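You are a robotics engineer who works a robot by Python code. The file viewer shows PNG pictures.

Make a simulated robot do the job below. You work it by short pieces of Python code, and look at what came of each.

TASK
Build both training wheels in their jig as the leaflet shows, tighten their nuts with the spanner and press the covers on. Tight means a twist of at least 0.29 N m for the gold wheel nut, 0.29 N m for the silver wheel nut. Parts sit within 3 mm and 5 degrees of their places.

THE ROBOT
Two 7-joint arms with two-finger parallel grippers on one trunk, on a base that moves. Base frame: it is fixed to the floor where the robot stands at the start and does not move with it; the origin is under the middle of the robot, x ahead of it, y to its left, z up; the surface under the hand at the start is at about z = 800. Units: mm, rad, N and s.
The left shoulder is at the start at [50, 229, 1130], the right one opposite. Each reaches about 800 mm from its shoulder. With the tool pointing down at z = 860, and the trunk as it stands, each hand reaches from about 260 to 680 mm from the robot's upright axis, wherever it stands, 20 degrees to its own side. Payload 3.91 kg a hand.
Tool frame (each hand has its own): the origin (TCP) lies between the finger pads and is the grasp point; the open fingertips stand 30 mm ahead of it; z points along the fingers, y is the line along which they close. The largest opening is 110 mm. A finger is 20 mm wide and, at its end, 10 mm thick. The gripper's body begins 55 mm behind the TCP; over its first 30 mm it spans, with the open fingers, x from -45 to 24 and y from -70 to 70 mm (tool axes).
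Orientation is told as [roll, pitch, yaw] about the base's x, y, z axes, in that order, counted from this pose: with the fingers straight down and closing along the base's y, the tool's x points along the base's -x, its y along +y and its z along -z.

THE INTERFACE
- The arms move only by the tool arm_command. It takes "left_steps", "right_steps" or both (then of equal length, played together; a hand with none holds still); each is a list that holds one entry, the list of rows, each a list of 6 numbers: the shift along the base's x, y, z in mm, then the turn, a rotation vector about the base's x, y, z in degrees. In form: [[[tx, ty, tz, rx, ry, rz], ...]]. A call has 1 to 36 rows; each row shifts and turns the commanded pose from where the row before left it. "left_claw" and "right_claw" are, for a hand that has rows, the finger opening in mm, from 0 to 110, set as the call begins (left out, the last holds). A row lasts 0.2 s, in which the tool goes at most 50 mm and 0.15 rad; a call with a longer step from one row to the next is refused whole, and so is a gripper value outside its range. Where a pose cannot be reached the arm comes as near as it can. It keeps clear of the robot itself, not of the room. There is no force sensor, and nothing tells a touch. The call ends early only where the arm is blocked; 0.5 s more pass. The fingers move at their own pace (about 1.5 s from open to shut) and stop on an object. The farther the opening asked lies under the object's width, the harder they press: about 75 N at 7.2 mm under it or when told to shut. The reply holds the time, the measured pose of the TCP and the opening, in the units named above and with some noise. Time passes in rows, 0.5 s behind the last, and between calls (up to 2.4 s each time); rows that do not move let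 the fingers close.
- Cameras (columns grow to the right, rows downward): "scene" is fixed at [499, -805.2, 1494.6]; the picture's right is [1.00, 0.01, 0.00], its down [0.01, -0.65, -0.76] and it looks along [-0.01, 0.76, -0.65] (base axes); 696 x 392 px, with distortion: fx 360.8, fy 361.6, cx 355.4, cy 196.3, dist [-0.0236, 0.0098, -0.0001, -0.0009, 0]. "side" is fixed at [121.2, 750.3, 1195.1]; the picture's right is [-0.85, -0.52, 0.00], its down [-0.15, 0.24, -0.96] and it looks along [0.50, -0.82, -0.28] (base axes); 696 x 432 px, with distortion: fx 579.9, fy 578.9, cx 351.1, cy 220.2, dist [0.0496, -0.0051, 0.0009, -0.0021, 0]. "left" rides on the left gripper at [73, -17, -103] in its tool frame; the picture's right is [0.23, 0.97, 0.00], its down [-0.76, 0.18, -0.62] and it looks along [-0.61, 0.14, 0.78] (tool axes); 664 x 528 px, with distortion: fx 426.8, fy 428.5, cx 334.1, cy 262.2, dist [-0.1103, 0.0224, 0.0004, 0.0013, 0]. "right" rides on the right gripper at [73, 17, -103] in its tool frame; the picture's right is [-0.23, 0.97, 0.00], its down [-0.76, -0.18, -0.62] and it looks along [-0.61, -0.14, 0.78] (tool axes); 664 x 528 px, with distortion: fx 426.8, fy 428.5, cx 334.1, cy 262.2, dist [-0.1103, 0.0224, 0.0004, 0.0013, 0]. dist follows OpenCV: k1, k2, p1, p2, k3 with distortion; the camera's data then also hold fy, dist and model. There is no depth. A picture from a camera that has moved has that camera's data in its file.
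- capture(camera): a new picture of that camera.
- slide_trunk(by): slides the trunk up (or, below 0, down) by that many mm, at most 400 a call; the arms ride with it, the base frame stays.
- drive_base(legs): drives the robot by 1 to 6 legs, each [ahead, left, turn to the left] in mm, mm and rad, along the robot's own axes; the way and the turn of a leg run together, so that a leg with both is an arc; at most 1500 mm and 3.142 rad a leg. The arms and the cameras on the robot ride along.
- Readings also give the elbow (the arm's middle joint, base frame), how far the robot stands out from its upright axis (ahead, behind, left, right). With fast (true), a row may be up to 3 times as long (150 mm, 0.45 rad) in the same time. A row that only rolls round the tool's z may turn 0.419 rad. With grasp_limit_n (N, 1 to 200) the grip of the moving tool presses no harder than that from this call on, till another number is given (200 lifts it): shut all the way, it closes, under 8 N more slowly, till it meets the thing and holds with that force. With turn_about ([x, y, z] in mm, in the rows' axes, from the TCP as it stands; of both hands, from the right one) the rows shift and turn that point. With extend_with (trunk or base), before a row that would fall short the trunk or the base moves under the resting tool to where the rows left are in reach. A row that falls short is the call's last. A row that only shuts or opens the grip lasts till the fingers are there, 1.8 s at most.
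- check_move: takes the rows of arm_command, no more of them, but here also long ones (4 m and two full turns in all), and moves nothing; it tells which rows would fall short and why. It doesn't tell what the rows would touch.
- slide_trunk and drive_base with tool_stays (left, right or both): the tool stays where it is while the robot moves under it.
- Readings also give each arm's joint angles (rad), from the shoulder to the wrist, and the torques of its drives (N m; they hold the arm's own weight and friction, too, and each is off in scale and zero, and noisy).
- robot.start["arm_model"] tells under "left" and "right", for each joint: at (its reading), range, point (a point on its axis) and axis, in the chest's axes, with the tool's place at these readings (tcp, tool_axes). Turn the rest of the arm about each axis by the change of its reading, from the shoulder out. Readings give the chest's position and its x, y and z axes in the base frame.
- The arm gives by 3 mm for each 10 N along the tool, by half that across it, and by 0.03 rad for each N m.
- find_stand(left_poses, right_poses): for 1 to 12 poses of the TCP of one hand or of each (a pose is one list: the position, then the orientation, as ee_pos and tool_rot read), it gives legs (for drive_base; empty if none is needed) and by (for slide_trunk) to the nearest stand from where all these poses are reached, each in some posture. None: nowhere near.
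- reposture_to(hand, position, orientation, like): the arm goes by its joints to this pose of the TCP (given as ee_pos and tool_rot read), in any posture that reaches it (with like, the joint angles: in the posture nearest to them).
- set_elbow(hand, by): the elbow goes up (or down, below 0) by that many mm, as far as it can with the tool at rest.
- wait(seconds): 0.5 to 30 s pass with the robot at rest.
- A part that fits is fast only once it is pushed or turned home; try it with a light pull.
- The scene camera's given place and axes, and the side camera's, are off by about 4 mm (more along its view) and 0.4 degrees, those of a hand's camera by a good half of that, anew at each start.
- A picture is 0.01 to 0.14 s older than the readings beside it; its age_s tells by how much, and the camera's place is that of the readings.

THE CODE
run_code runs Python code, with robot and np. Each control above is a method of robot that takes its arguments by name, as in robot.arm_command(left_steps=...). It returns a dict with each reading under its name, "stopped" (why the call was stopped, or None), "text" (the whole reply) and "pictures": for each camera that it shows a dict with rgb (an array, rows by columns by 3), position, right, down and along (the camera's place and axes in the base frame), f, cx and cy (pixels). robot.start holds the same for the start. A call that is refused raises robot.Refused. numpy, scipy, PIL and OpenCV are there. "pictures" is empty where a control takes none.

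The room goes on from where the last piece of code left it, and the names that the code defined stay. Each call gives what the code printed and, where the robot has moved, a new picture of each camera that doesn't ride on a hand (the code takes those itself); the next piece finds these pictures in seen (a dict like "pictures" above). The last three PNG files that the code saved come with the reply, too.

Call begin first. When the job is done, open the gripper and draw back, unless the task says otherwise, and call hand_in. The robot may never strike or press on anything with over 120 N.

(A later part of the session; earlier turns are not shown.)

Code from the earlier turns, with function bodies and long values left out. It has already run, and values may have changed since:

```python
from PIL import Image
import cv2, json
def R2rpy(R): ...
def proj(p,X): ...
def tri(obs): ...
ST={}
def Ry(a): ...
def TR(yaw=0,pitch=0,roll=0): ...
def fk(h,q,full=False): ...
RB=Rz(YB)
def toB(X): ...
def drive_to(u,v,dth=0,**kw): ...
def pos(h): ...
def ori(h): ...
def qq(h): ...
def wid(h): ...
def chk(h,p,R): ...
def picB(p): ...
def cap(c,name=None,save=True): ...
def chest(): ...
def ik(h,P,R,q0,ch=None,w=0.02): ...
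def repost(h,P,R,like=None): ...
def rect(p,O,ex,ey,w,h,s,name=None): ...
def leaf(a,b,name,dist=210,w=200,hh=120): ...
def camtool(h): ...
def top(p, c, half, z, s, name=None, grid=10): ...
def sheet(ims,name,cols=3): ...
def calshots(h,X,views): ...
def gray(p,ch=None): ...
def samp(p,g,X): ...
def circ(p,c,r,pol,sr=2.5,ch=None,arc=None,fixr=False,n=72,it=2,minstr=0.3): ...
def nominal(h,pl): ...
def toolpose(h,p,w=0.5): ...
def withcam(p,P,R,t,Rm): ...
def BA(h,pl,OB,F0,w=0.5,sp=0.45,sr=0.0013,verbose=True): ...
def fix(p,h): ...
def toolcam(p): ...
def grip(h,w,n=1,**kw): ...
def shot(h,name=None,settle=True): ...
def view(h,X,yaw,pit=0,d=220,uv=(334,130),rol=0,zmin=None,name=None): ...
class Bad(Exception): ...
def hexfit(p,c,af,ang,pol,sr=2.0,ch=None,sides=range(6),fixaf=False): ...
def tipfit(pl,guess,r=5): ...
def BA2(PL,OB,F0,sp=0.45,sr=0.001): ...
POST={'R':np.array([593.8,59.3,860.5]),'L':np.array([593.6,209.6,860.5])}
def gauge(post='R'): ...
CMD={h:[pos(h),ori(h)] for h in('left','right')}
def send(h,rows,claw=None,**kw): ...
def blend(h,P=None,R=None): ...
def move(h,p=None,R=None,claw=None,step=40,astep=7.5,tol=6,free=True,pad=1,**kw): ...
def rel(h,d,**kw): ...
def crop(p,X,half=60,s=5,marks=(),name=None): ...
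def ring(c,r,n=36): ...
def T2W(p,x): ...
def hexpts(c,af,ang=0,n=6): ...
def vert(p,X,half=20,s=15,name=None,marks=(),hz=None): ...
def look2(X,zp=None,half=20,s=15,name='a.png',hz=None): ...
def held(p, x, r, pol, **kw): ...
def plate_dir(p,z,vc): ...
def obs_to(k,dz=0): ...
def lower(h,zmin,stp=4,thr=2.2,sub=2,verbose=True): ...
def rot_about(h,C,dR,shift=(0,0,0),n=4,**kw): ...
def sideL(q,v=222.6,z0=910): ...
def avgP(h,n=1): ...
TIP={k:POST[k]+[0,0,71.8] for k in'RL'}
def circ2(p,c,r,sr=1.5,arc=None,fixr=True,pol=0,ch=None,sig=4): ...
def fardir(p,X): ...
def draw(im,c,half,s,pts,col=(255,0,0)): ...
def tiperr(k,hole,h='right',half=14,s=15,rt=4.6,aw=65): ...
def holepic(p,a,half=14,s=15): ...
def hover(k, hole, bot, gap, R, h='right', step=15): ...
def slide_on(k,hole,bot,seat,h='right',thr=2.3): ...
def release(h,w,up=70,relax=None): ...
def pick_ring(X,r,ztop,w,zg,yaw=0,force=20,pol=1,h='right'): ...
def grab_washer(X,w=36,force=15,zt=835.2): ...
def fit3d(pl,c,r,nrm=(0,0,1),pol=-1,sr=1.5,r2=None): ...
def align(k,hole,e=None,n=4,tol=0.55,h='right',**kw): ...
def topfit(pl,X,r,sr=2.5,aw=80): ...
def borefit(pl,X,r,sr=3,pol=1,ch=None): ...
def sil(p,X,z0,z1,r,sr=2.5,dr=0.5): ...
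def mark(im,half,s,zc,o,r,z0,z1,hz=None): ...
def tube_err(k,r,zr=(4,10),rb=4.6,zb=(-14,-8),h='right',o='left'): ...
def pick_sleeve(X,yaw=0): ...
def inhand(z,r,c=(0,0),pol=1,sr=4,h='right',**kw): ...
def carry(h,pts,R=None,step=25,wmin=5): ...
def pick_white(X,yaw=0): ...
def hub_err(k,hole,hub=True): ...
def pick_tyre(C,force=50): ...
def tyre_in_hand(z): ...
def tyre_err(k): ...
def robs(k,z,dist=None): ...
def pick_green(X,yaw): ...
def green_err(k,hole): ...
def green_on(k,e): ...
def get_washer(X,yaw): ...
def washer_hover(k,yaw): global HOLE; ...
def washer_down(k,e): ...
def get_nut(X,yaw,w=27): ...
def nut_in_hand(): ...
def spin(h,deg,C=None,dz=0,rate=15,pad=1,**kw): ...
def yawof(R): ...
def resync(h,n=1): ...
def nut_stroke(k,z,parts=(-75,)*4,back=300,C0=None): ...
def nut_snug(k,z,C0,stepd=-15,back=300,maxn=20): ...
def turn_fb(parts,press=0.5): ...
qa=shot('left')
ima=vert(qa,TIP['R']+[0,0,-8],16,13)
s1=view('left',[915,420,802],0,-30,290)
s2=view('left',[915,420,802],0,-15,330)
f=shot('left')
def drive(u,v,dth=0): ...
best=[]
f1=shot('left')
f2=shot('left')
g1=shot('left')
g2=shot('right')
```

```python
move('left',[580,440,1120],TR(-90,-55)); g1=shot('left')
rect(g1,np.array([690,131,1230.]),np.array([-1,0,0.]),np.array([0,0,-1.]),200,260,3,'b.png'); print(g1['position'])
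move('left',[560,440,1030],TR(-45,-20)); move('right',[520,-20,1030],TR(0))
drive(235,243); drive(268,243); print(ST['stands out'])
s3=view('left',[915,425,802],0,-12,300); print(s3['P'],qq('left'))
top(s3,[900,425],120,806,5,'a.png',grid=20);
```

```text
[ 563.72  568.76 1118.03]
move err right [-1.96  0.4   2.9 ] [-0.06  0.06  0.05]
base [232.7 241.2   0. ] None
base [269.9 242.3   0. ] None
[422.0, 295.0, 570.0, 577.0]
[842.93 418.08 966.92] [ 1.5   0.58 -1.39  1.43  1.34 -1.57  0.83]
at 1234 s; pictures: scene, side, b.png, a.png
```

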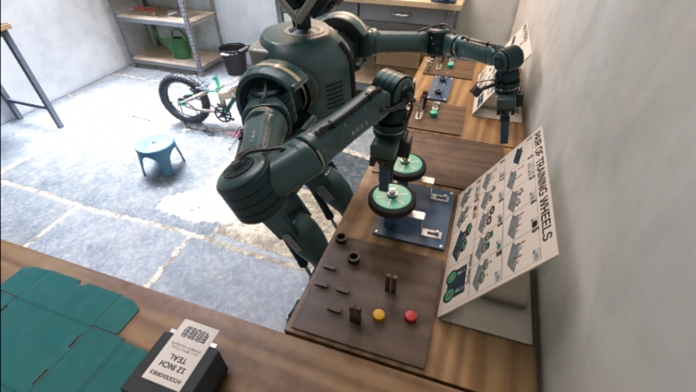

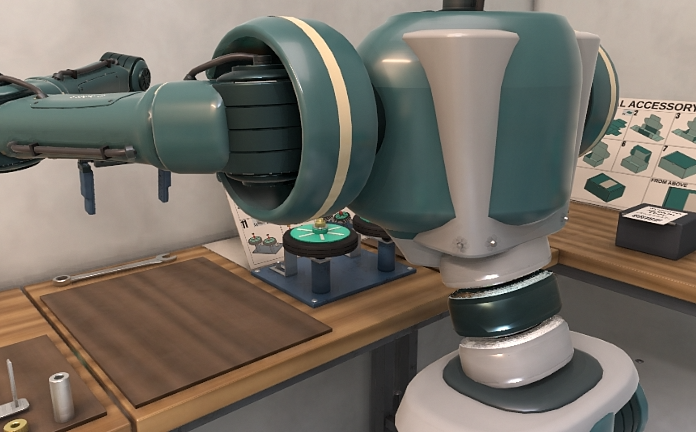

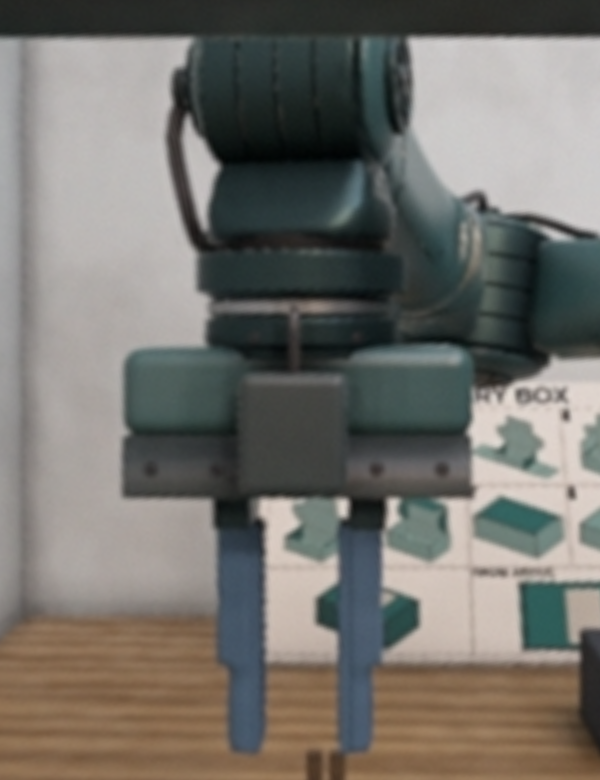

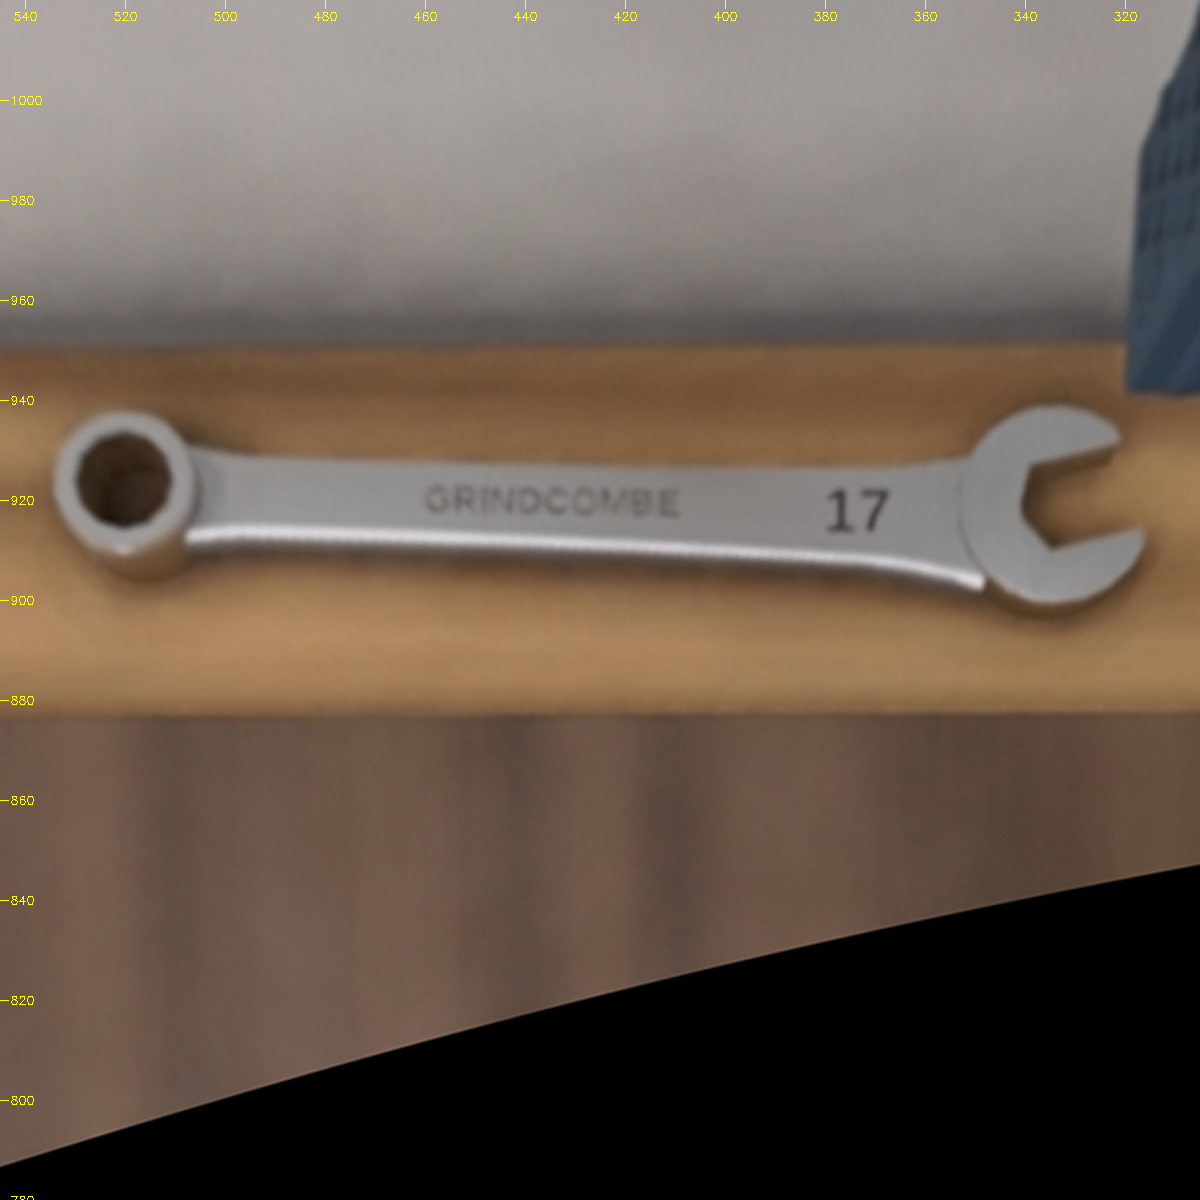

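```python
for nm,x1,x3 in(('17',(921.8,374),(917.8,373.7)),('ring',(931.2,523.2),(924.3,520.2)),('jawcorner',(914,334.6),(910.2,334.6)),('tip',(917.2,316.2),(914,316.2))):
    print(nm,tri([(s1,proj(s1,[*x1,804])),(s3,proj(s3,[*x3,806]))]))
Rd=TR(0,-30); tipc=np.array([939.5,425,807.0]); Pd=tipc-Rd[:,2]*30
move('left',Pd+[-15,0,60],Rd,claw=80,step=25); move('left',Pd+[0,0,16],step=10,pad=2); resync('left'); move('left',Pd+[0,0,10],Rd,pad=2)
p=shot('left'); print(p['P']-Pd,qq('left')); top(p,[915,425],70,807.5,6,'a.png');
```

```text
17 (array([916.28, 374.23, 808.18]), [array([-0.4, -0.1]), array([0.4, 0.1])])
ring (array([919.81, 517.21, 812.26]), [array([-0.1, -0. ]), array([0.1, 0. ])])
jawcorner (array([908.84, 335.58, 808.06]), [array([-0.7, -0.1]), array([0.6, 0.1])])
tip (array([913.31, 317.06, 807.04]), [array([-0.8, -0.1]), array([0.8, 0.2])])
[0.2  1.68 9.09] [ 1.27  0.5  -1.47  1.2   0.96 -1.06  0.83]
at 1239 s; pictures: scene, side, a.png
```

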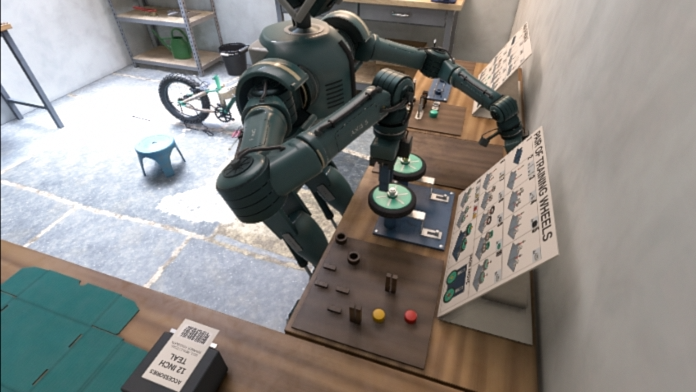

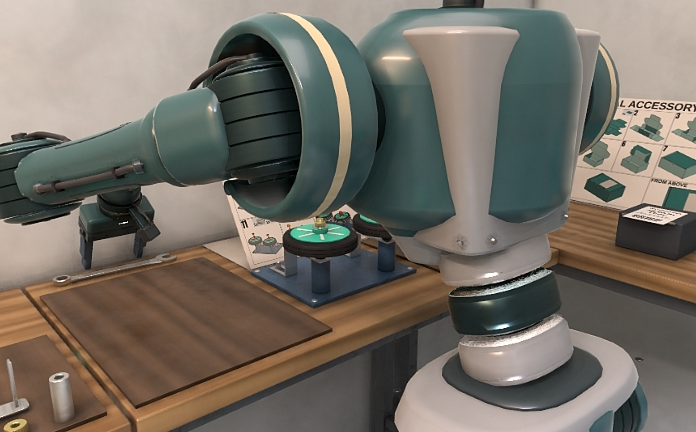

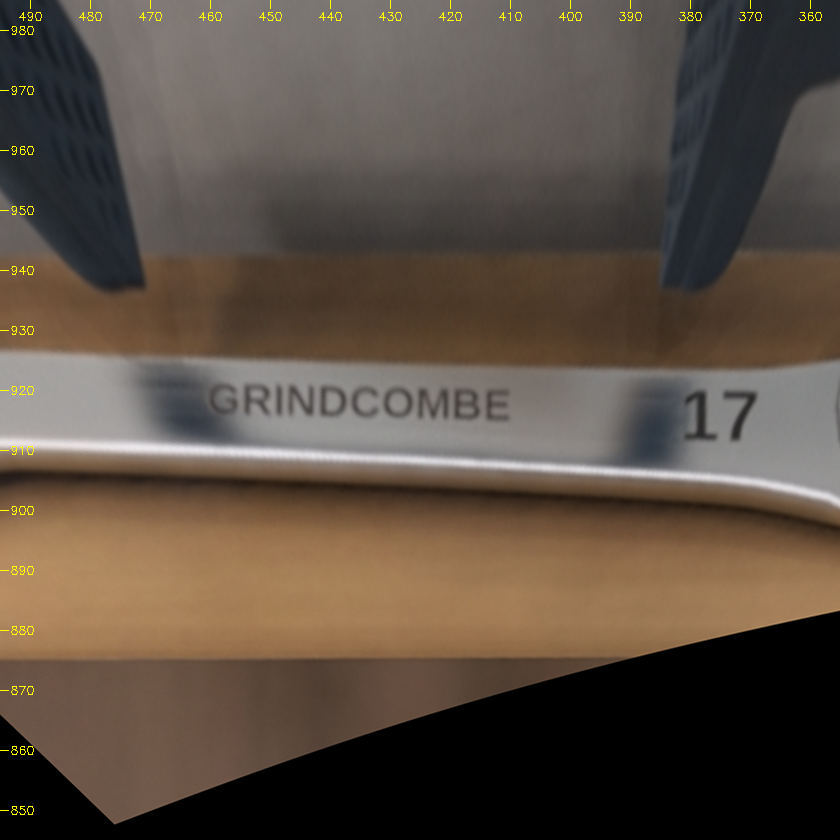

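```python
move('left',Pd+[0,0,0.8],step=3,free=False,pad=2); p=shot('left'); print(p['P']-Pd)
rel('left',[-17.5,0,0],step=2.5,free=False); p=shot('left'); print(p['P']-Pd)
rel('left',[3,0,0],free=False); rel('left',[0,0,25],step=8)
s4=view('left',[902,425,802],0,-8,300)
top(s4,[900,425],120,808,4,'a.png',grid=20);
```

```text
[0.21 0.6  1.19]
[-17.42   0.74   0.84]
at 1247 s; pictures: scene, side, a.png
```

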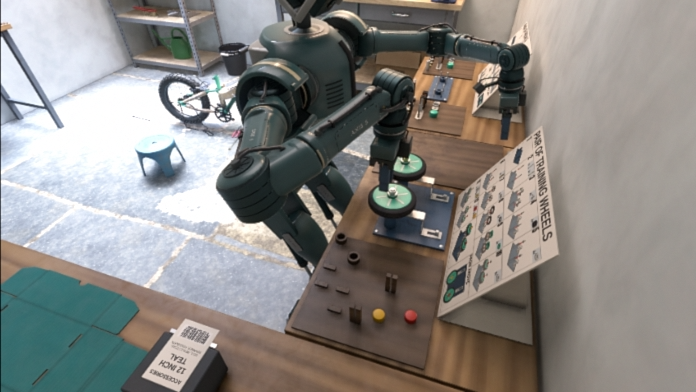

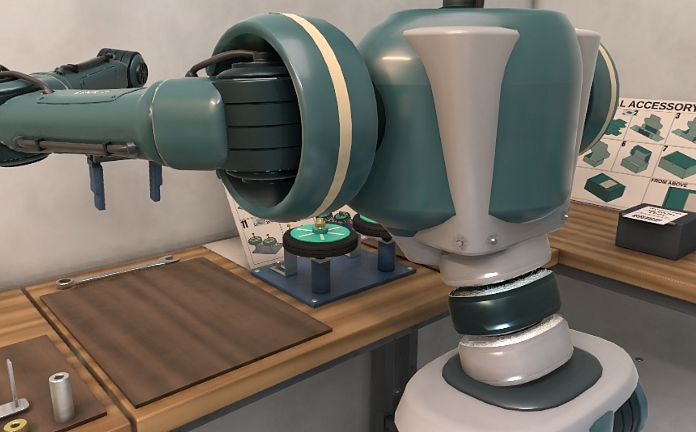

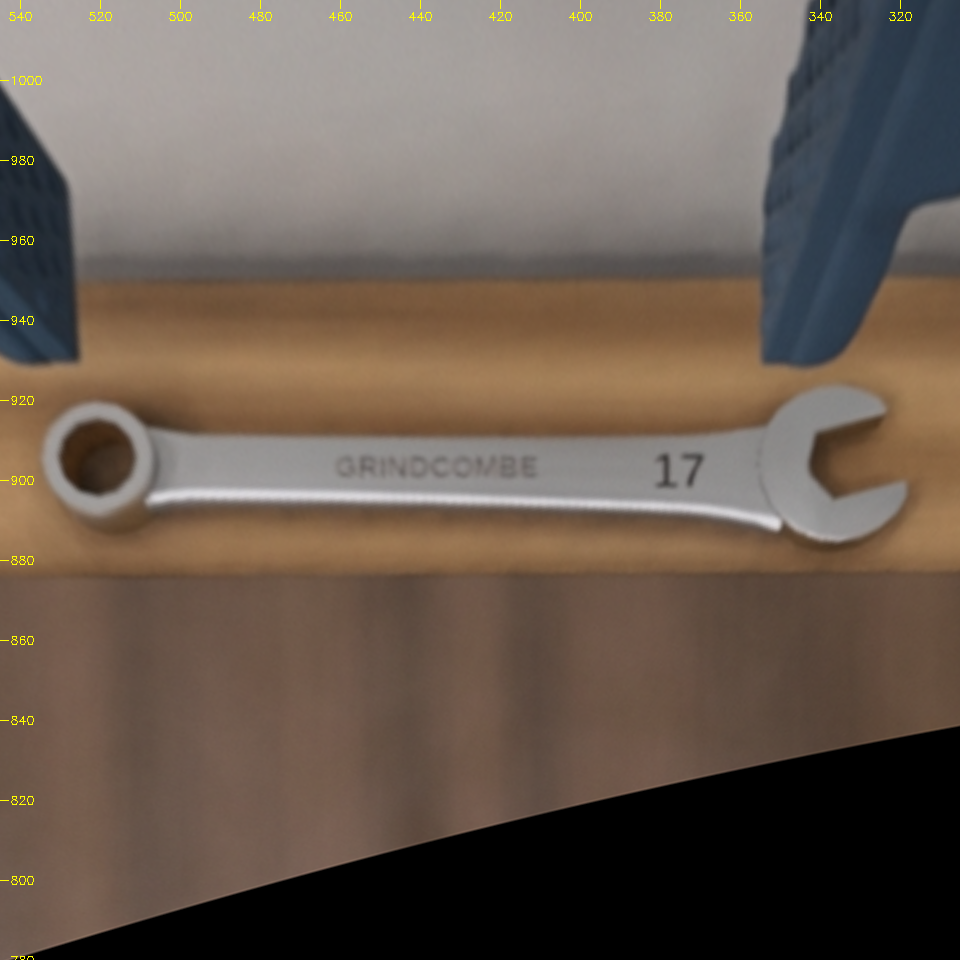

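```python
Rg=Ry(-8)@TR(-90); TIPG=np.array([902.2,423,803.0]); Pg=TIPG-Rg[:,2]*30
move('left',[840,423,950],Rg,claw=24); print(chk('left',Pg,Rg))
move('left',Pg+[-12,0,45],step=25); resync('left'); move('left',Pg+[0,0,14],Rg,step=8,pad=2)
p=shot('left'); print(p['P']-Pg,qq('left')); im0=top(p,[902,430],40,808,6)
blend('left',p['P'],p['Rt']); move('left',Pg+[0,0,4],Rg,step=4,pad=2)
lower('left',Pg[2]-2,1.5,thr=1.5)
p0=shot('left'); print(p0['P']-Pg)
sheet([im0,top(p0,[902,430],40,808,6)],'a.png')
```

```text
every row is in reach
[-1.44 -0.64 15.5 ] [ 1.38  0.38 -1.51  0.96  1.35 -1.34 -0.98]
  z 836.1 [-0.33 -0.59  0.88]
  z 835.3 [-0.21 -1.41  1.59]
[-0.24 -1.37  2.57]
at 1257 s; pictures: scene, side, a.png
```

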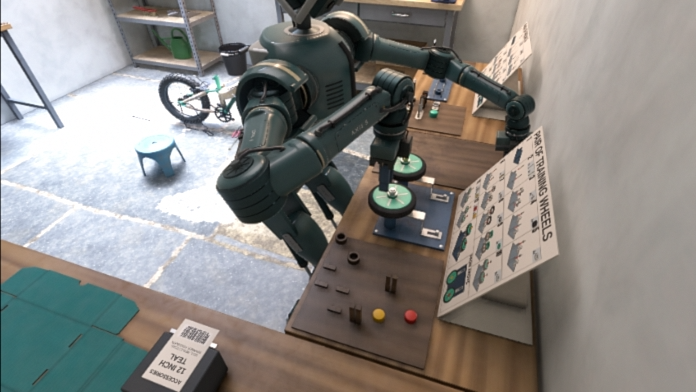

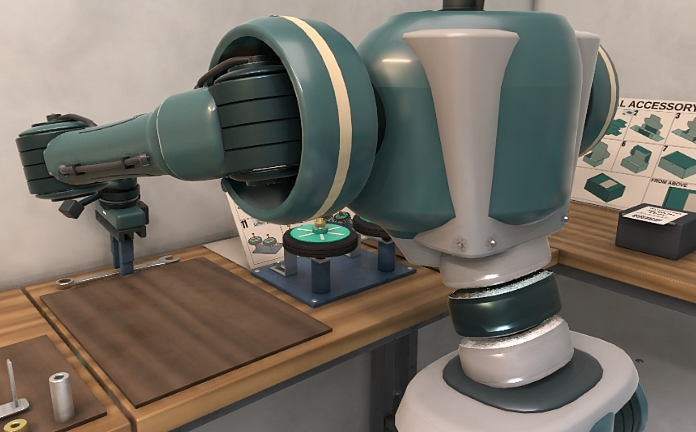

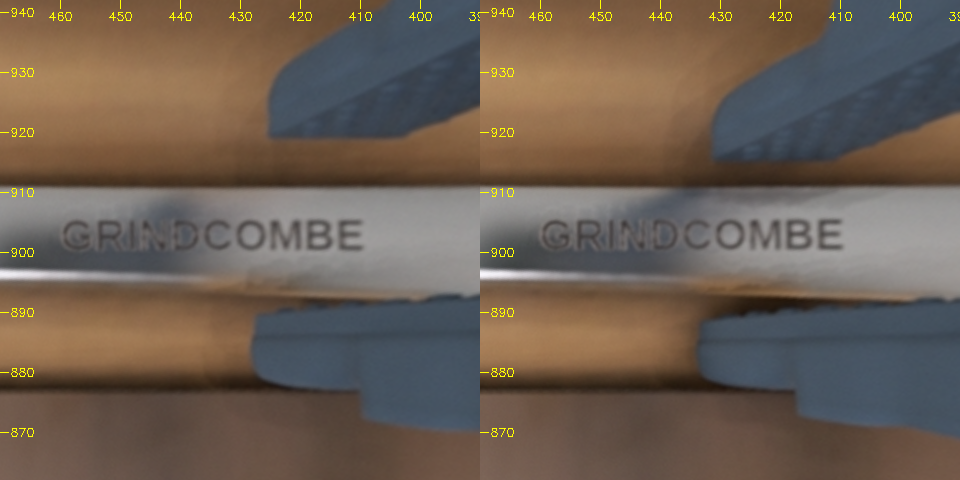

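```python
rel('left',[0.8,0,0],free=False); lower('left',Pg[2]-4,1.5,thr=3.0)
p0=shot('left'); print(p0['P']-Pg,R2rpy(p0['Rt'])*1000)
rel('left',[0,0,1.2],free=False)
grip('left',0,grasp_limit_n=7); print(wid('left')); grip('left',0,grasp_limit_n=45); pS=shot('left'); print(wid('left'),pS['P']-Pg)
resync('left'); rel('left',[-1,0,12],step=2.5); p2=shot('left'); print(wid('left'),p2['P']-Pg)
sheet([crop(p,T2W(p,[10,0,26]),90,2.8) for p in(pS,p2)],'a.png')
```

```text
z 833.5 [ 0.88 -1.53  1.28]
  z 833.2 [ 0.8  -1.24  2.48]
move err left [-0.06 -2.32  3.61] [-0.14  0.07 -0.02]
  z 833.2 [ 0.75 -1.25  3.97]
[ 1.63 -1.32  0.39] [  138.36    -2.78 -1570.8 ]
17.7
16.9 [ 1.17 -0.82  0.76]
16.9 [ 1.55 -0.54  9.99]
at 1264 s; pictures: scene, side, a.png
```

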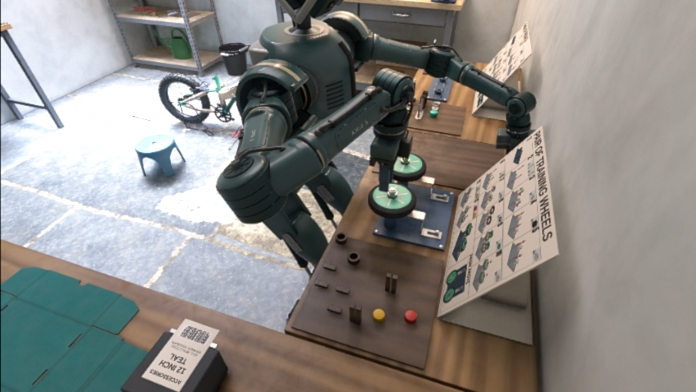

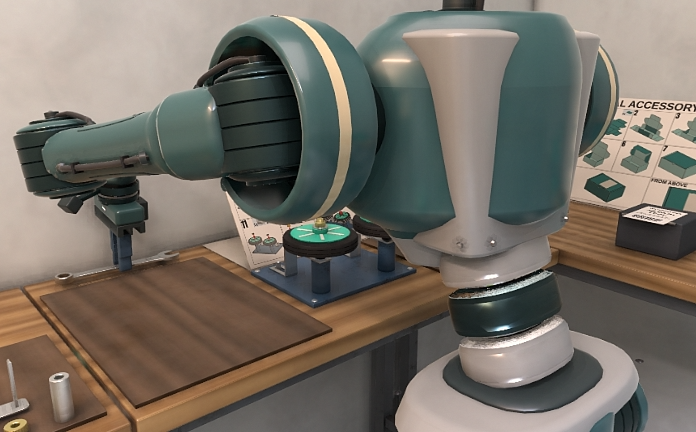

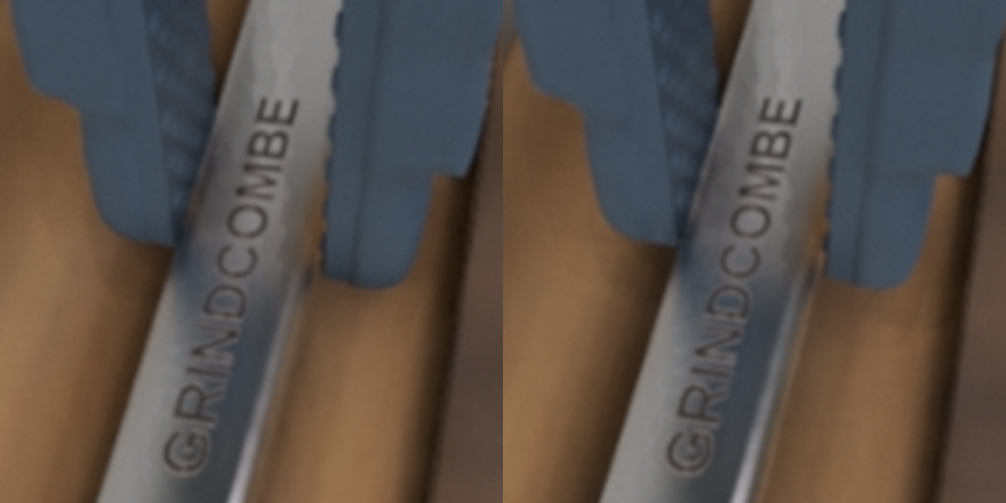

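```python
carry('left',[Pg+[-10,0,35],[720,423,868]],step=15)
move('left',[720,423,846],step=6); lower('left',834,1.5,thr=2.0)
rel('left',[0,0,1],free=False); grip('left',30); rel('left',[0,0,25],step=6); grip('left',80)
SV=[view('left',[724,345,812],y,pt,200,zmin=890) for y,pt in[(0,18),(-90,15),(0,-10)]]
SW=view('left',[724,515,818],0,18,200,zmin=890)
sheet([top(p,[724,338],28,813.5,9) for p in SV]+[top(SW,[724,518],28,818,9)],'a.png',2)
```

```text
w 16.9
  z 843.3 [ 2.34 -0.77 -1.09]
  z 842.2 [ 0.8  -0.64 -0.75]
  z 840.6 [ 1.82  0.5  -0.87]
  z 838.8 [ 2.4   0.68 -1.09]
  z 838.3 [ 1.95  0.42 -0.09]
  z 838.7 [1.88 0.25 1.74]
  z 838.7 [1.89 0.25 3.24]
at 1289 s; pictures: scene, side, a.png
```

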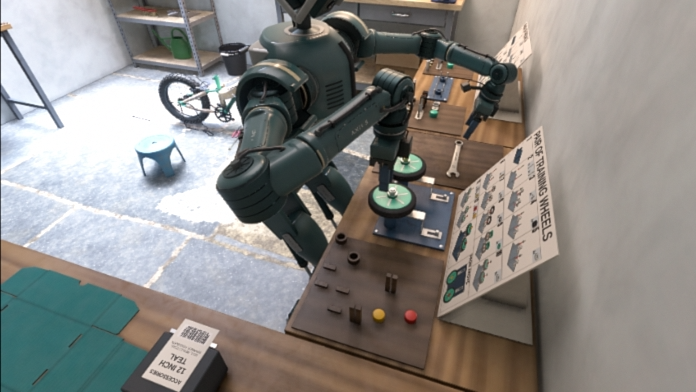

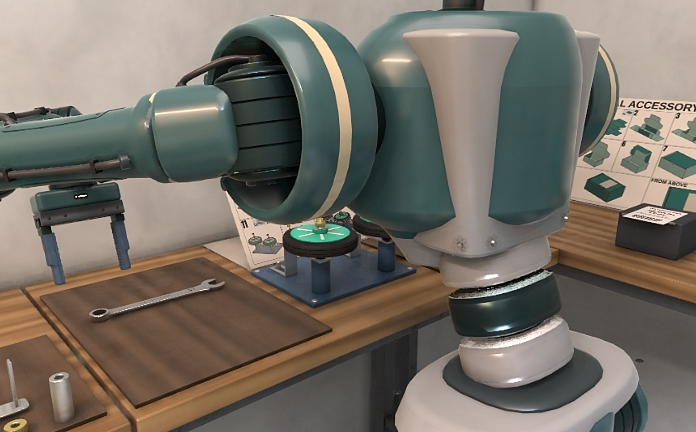

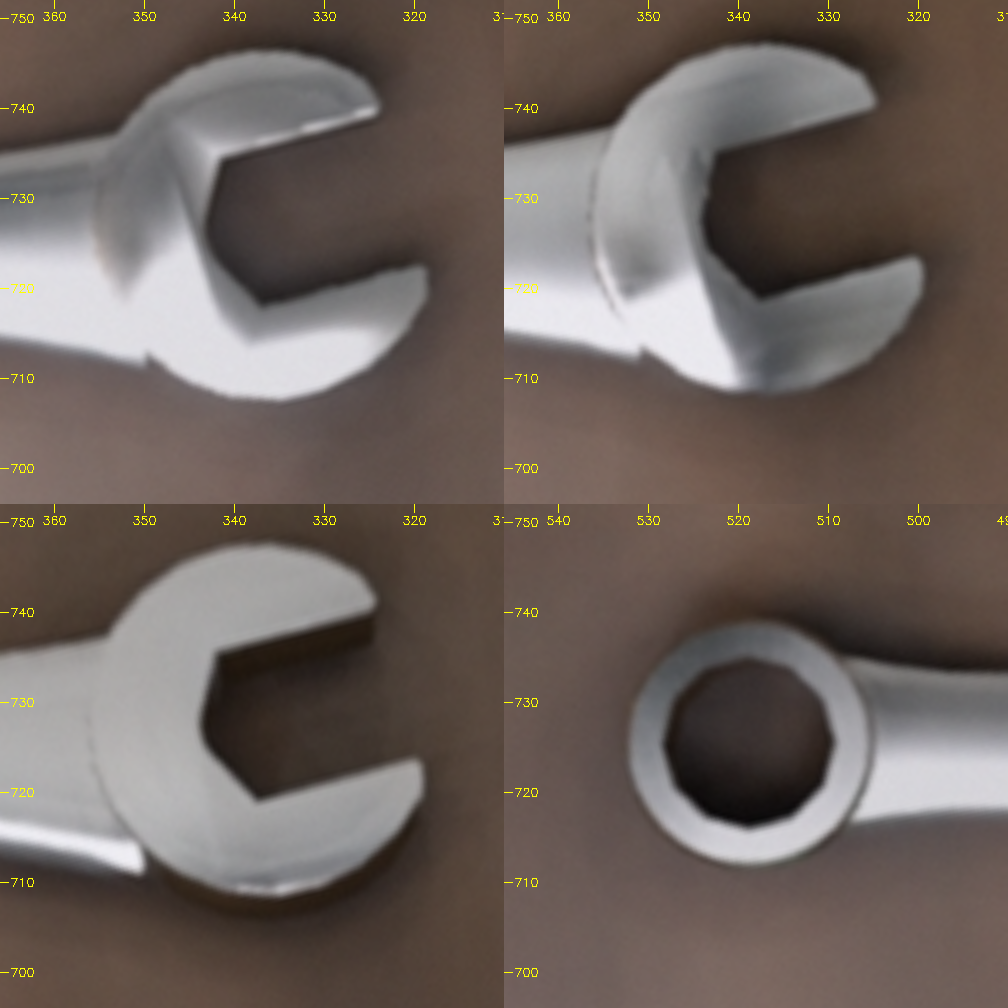

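```python
R=TR(-90); move('left',[725.4,424,880],R,claw=28); resync('left'); move('left',[725.4,424,845],R,step=10,pad=2)
p=shot('left'); blend('left',p['P'],p['Rt']); move('left',[725.4,424,838],R,step=3,pad=2); lower('left',834,1.2,thr=1.5)
grip('left',0,grasp_limit_n=7); grip('left',0,grasp_limit_n=70); pS=shot('left'); print(wid('left'),pS['P'],R2rpy(pS['Rt'])*1000)
JAW=pS['Rt'].T@(np.array([728.3,333.9,813.7])-pS['P']); JD=pS['Rt'].T@np.array([np.cos(np.radians(-74.3)),np.sin(np.radians(-74.3)),0]); print(JAW,JD)
resync('left'); rel('left',[0,0,12],step=3); p2=shot('left')
carry('left',[[700,423,900],[640,450,1000]],step=20); move('right',[560,-10,1030],TR(0))
drive(150,242); drive(150,106); p3=shot('left'); print(wid('left'),pos('left'),pos('right'))
sheet([crop(p,T2W(p,[10,0,24]),80,2.5) for p in(pS,p2,p3)],'a.png')
```

```text
z 837.4 [-0.17  0.38  0.5 ]
  z 836.3 [-0.53 -0.62  0.59]
  z 836.3 [-0.43 -0.61  1.8 ]
16.8 [724.72 423.95 836.38] [    1.88    -1.79 -1570.53]
[-90.01   3.51  22.85] [-0.96  0.27  0.  ]
w 16.8
base [148.7 245.7   0.3] None
base [151.4 106.9  -0.1] None
16.8 [517.59 313.1  998.6 ] [ 436.94 -147.41 1029.4 ]
at 1312 s; pictures: scene, side, a.png
```

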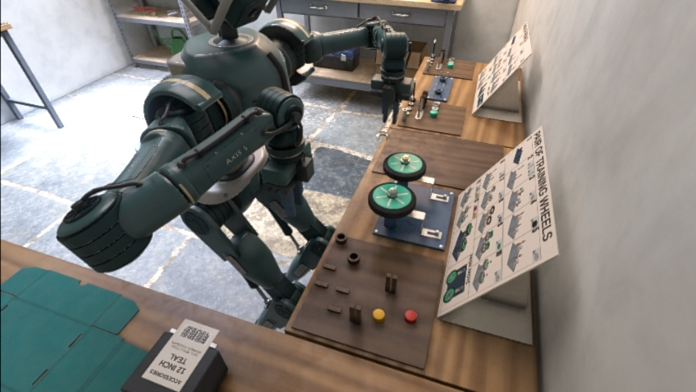

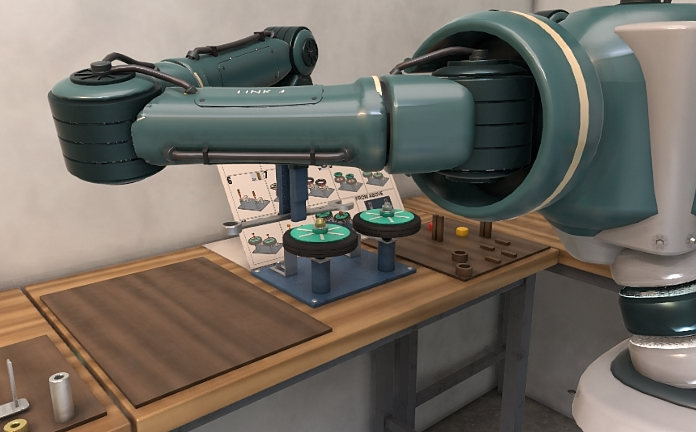

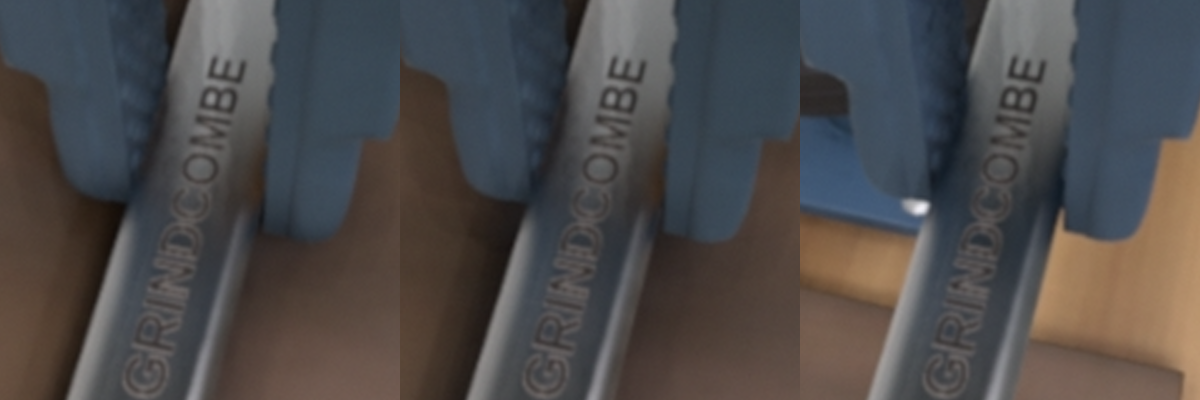

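```python
carry('left',[[540,420,1000]]); grip('right',70)
move('right',[540,-20,1030],TR(20))
NUT={}
def nutfit(p,k,z=927.5):
    best=None
    im=p['rgb'].astype('f4'); C=np.array([*POST[k][:2],z])
    for ang in range(0,60,5):
        try: b=hexfit(p,C,17,ang,0,sr=1.8,fixaf=True)
        except Exception: continue
        if best is None or b['inl']>best['inl']: best=b
    best['ang']%=60; return best
ims=[]
for k in'RL':
    p=view('right',[*POST[k][:2],928],30,17,190,uv=(334,130),zmin=985); b=nutfit(p,k); print(k,b,p['position']); NUT[k]=b
    im=top(p,POST[k],18,927.5,13); draw(im,POST[k],18,13,hexpts(b['c'],17,b['ang'])); ims.append(im)
sheet(ims,'a.png')
```

```text
w 16.8
R {'c': array([593.18,  60.62, 927.5 ]), 'af': 17, 'ang': np.float64(51.51630497975289), 'inl': np.float64(0.6666666666666666)} [ 576.34   65.68 1118.91]
L {'c': array([593.43, 209.98, 927.5 ]), 'af': 17, 'ang': np.float64(55.736505020342605), 'inl': np.float64(0.7777777777777778)} [ 577.8   216.1  1119.55]
at 1320 s; pictures: scene, side, a.png
```

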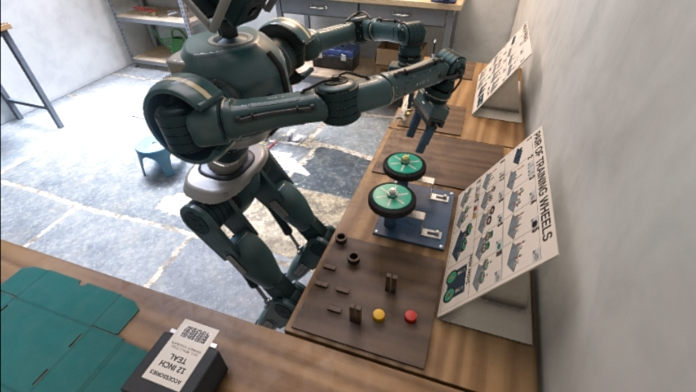

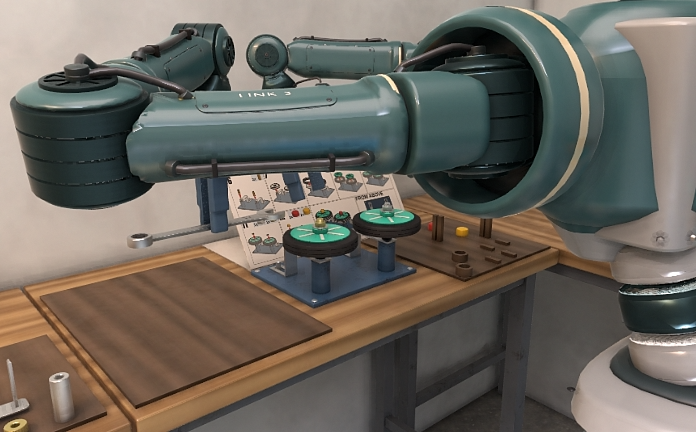

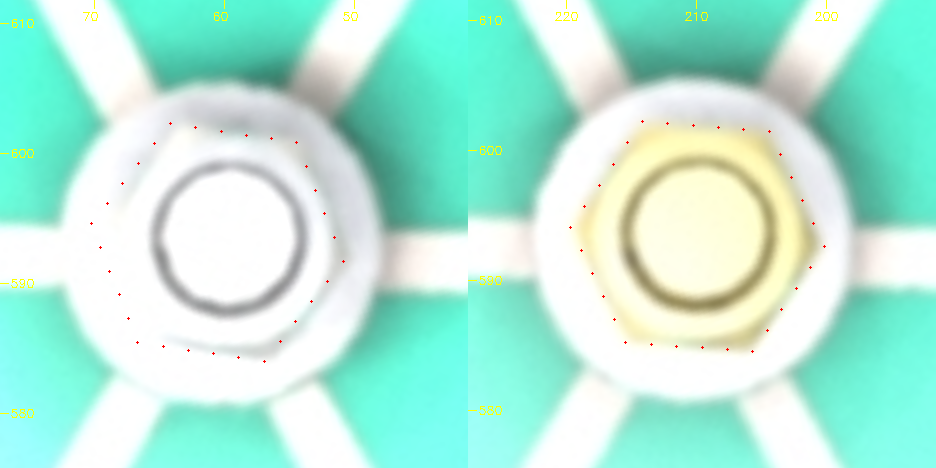

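```python
NC={'L':np.array([593.5,209.9]),'R':np.array([593.5,59.6])}
JOFF=np.degrees(np.arctan2(*(TR(0)@JD)[[1,0]])); print(JOFF)
def dvec(a): return np.array([np.cos(np.radians(a)),np.sin(np.radians(a)),0])
def jawpose(k,ang,back,ztop):
    R=TR(ang-JOFF); J=np.array([*NC[k],ztop])-dvec(ang)*back; return J-R@JAW,R
def side_obs(k,yaw=112):
    R=TR(yaw,-55); P=np.array([*NC[k],0])-dvec(yaw-4)*(120 if k=='R' else 95); P[2]=945 if k=='R' else 958; return P,R
move('right',[600,60,1040],TR(100)); P,R=side_obs('L'); print(P,chk('right',P,R))
move('right',P+[0,0,60],R); move('right',P,R,step=20)
P,R=jawpose('L',25.7,28,930); print(P)
carry('left',[[480,260,1000]],R,step=25); carry('left',[P+[0,0,25]],step=20); resync('left'); move('left',P,R,step=6,pad=2)
q=shot('right'); p=shot('left'); J=T2W(p,JAW); print(J,qq('left'),toB(ST['left_elbow']))
sheet([vert(q,[NC['L'][0]-14,NC['L'][1]-7,926],35,12,hz=16),q['rgb'][:330][::-1,::-1]],'a.png',1)
```

```text
15.684438020792058
[622.86 119.55 958.  ] every row is in reach
[480.24 178.64 952.85]
w 16.8
w 16.8
[566.76 197.79 929.22] [ 1.48  0.53 -1.44  2.17  1.55 -1.68  1.8 ] [ 477.38  476.42 1107.8 ]
at 1334 s; pictures: scene, side, a.png
```

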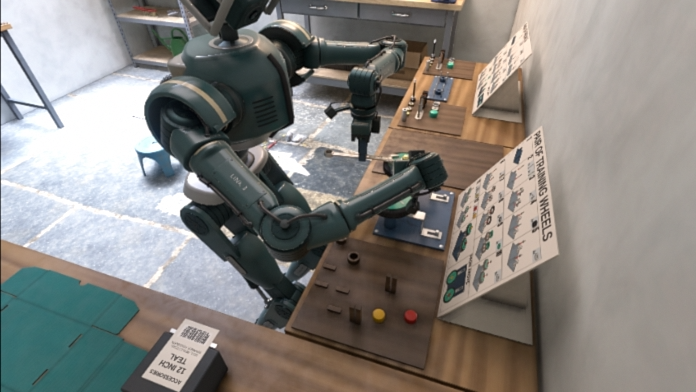

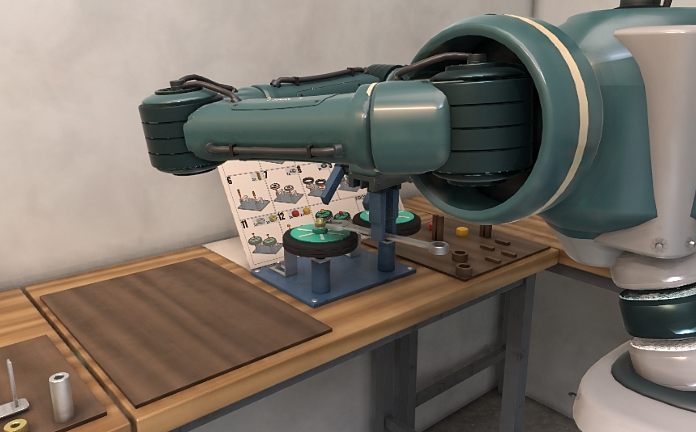

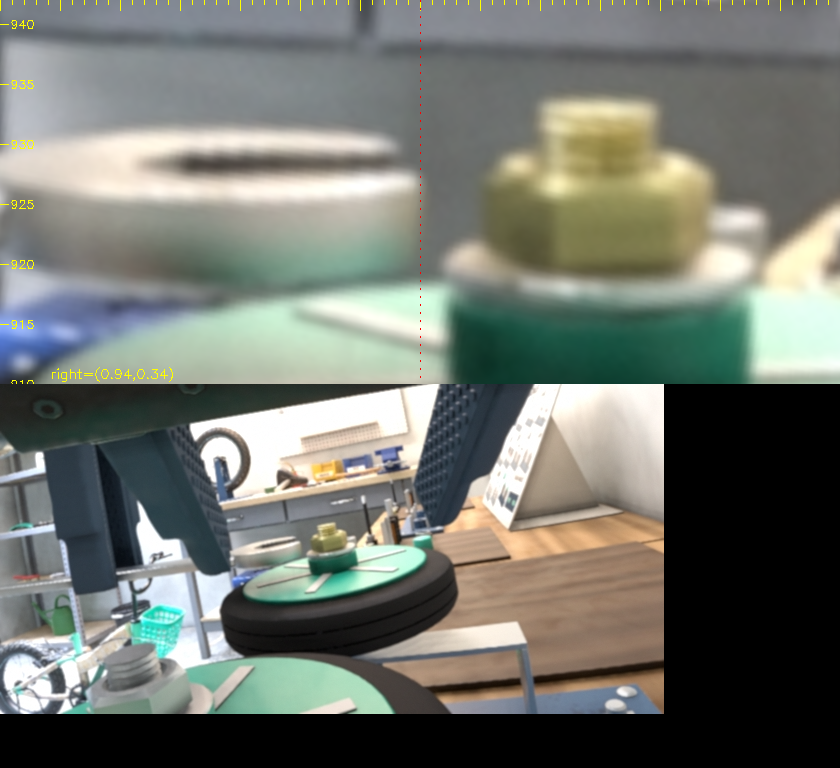

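```python
rel('left',[0,0,1],free=False)
def top_obs(k,yaw=112,off=(38,12)):
    R=TR(yaw,-3); P=np.array([NC[k][0]+off[0],NC[k][1]+off[1],1000.]); return P,R
rel('right',[0,0,60]); P,R=top_obs('L'); move('right',P+[10,-30,20],R); move('right',P,R,step=15)
def jawlook(k,half=32,s=12,z=928.7,c=None):
    q=shot('right',settle=False); p=shot('left',settle=False); J=T2W(p,JAW); d=p['Rt']@JD; n=np.array([-d[1],d[0],0])
    c=np.array([*NC[k],z]) if c is None else c; im=top(q,c,half,z,s)
    draw(im,c,half,s,[J+d*t+n*sg*8.6 for t in np.arange(-6,13,2) for sg in(-1,1)],(255,0,0))
    return im,q,p
im,q,p=jawlook('L',c=np.array([583,204,928.7])); b=nutfit(q,'L'); print(b,q['position'],T2W(p,JAW),p['Rt']@JD)
draw(im,[583,204],32,12,hexpts(b['c'],17,b['ang']),(0,0,255)); sheet([im],'a.png')
```

```text
{'c': array([592.56, 210.35, 927.5 ]), 'af': 17, 'ang': np.float64(43.23218032749018), 'inl': np.float64(0.5555555555555556)} [ 645.96  143.57 1102.33] [565.97 197.93 931.5 ] [0.9  0.43 0.  ]
at 1338 s; pictures: scene, side, a.png
```

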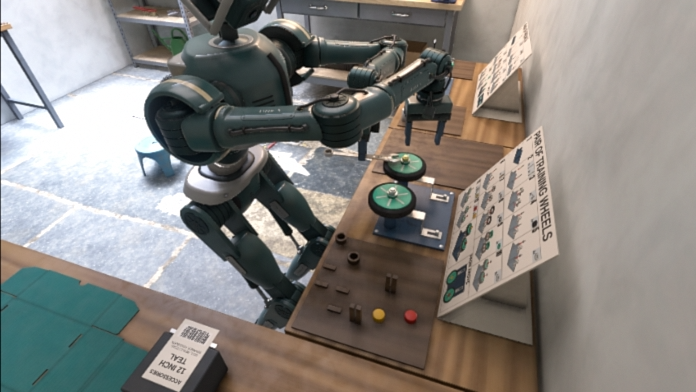

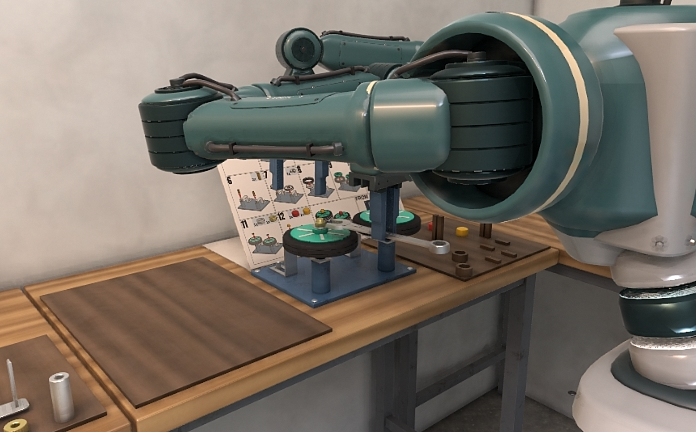

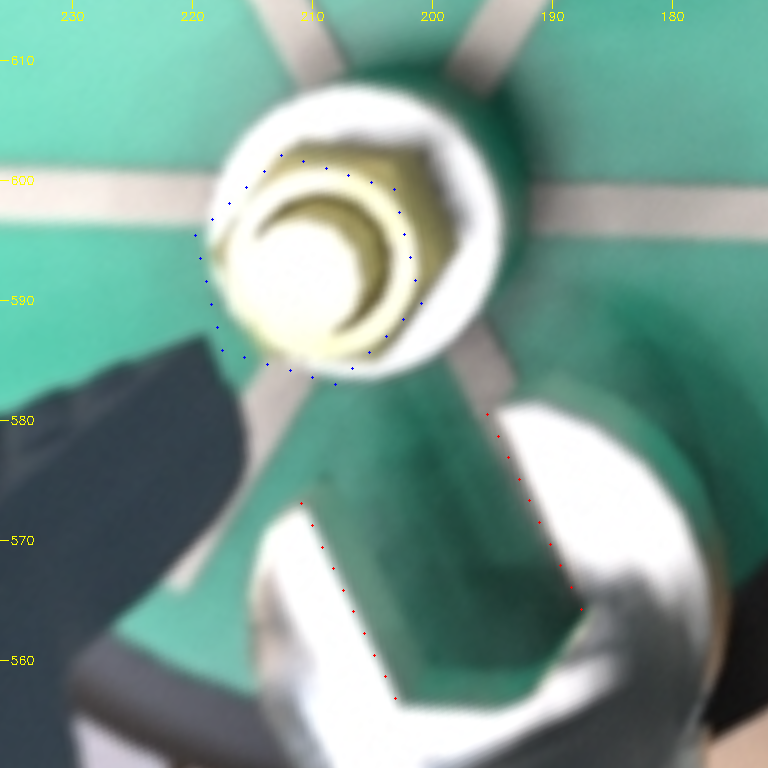

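```python
def tq(h='left'): return np.array(ST[h+'_joint torques'])
def wrench(h,dt):
    """force and torque that the hand exerts, from a change of the joint torques (about the TCP)"""
    c,Rch=chest(); P,R,pts,axs=fk(h,qq(h),True); P=Rch@P+c; pts=pts@Rch.T+c; axs=axs@Rch.T
    Jv=np.cross(axs,(P-pts)/1000); return np.c_[Jv,axs]
d=dvec(25.7); n=dvec(115.7)
rel('left',-n*0.55+d*9,step=3,free=False,pad=2); im,q,p=jawlook('L',26,9,c=np.array([586,206,928.7])); ims=[im]; T0=tq(); print(T0)
for s in(4,4,4):
    rel('left',d*s,step=2,free=False,pad=2); im,q,p=jawlook('L',26,9,c=np.array([586,206,928.7])); ims.append(im)
    e=p['P']-CMD['left'][0]; print('along %.2f lat %.2f z %.2f'%(e@d,e@n,e[2]),tq()-T0)
    if e@d<-2.5: break
sheet(ims,'a.png',2)
```

```text
[14.03  0.06  6.93  0.56  0.01  0.02  0.04]
along -1.72 lat 0.99 z -0.03 [-0.39 -0.35 -0.28 -0.31  0.08 -0.06  0.  ]
along -1.96 lat -0.09 z -1.26 [-0.74  0.13 -0.13 -0.26 -0.03  0.01 -0.02]
along -1.74 lat 0.74 z -0.69 [-0.13 -0.3  -0.01 -0.16 -0.06  0.04 -0.07]
at 1343 s; pictures: scene, side, a.png
```

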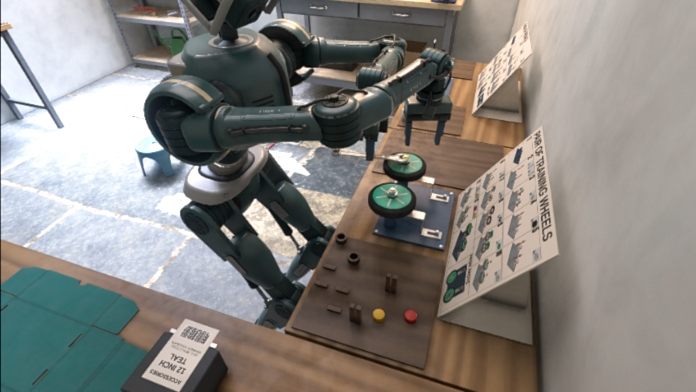

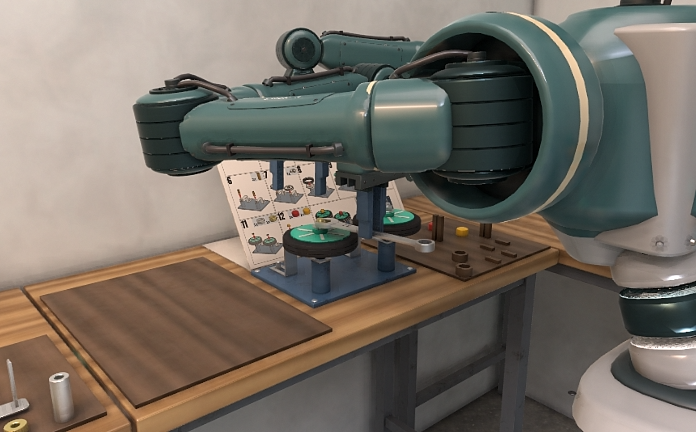

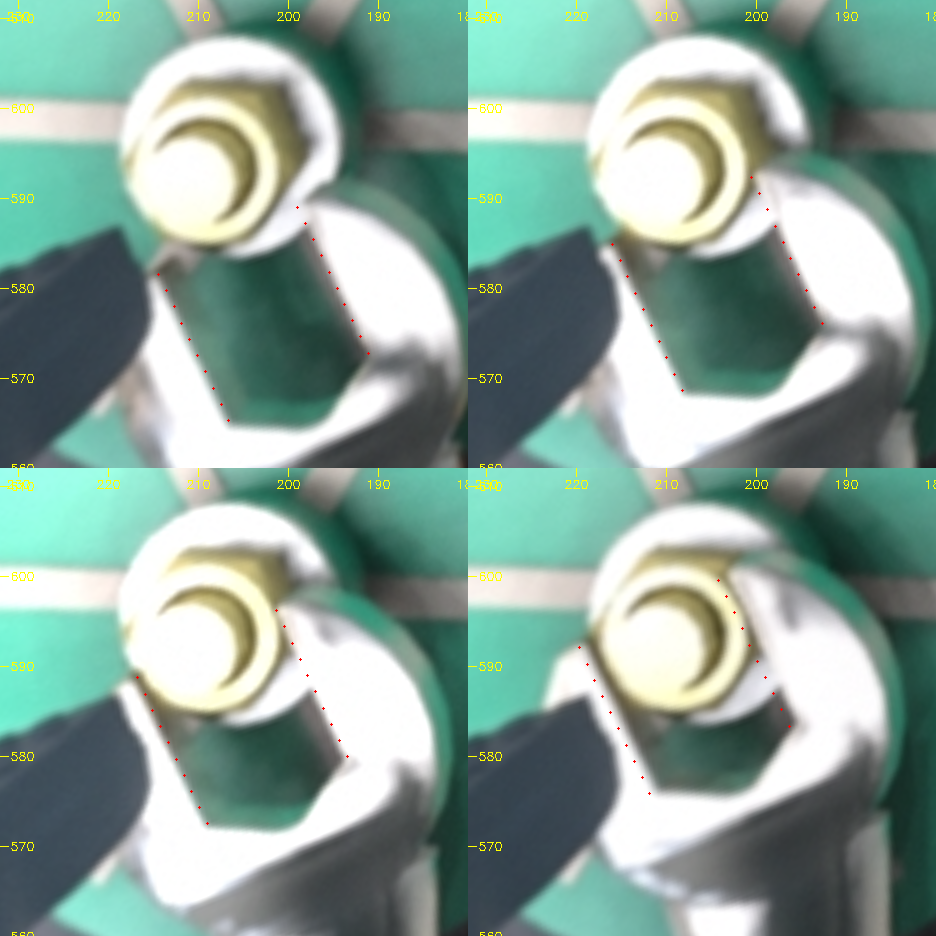

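```python
im,q,p=jawlook('L')
Image.fromarray(im).save('a.png')
Image.fromarray(np.ascontiguousarray(q['rgb'][::-1,::-1])).save('b.png')
Image.fromarray(np.ascontiguousarray(p['rgb'][::-1,::-1])).save('c.png')
print(p['P'],T2W(p,JAW),tq('left'),qq('left'),wid('left'))
print(ST['text'] if 'text' in ST else ST.keys())
```

```text
[496.94 187.25 952.68] [585.03 206.72 930.36] [13.9  -0.24  6.92  0.4  -0.05  0.06 -0.03] [ 1.48  0.56 -1.44  2.12  1.54 -1.68  1.73] 16.8
dict_keys(['stopped', 'time_s', 'left_ee_pos', 'left_tool_rot', 'left_gripper_width', 'left_joint angles', 'left_joint torques', 'left_elbow', 'right_ee_pos', 'right_tool_rot', 'right_gripper_width', 'right_joint angles', 'right_joint torques', 'right_elbow', 'trunk travel left (down, up)', 'robot x, y, heading', 'stands out', 'chest position', 'chest axes', "right joints allow a turn about the tool's z of", 'taken', 'right hand out of reach, approached as far as the arm can', "left joints allow a turn about the tool's z of"])
at 1343 s; pictures: a.png, b.png, c.png
```

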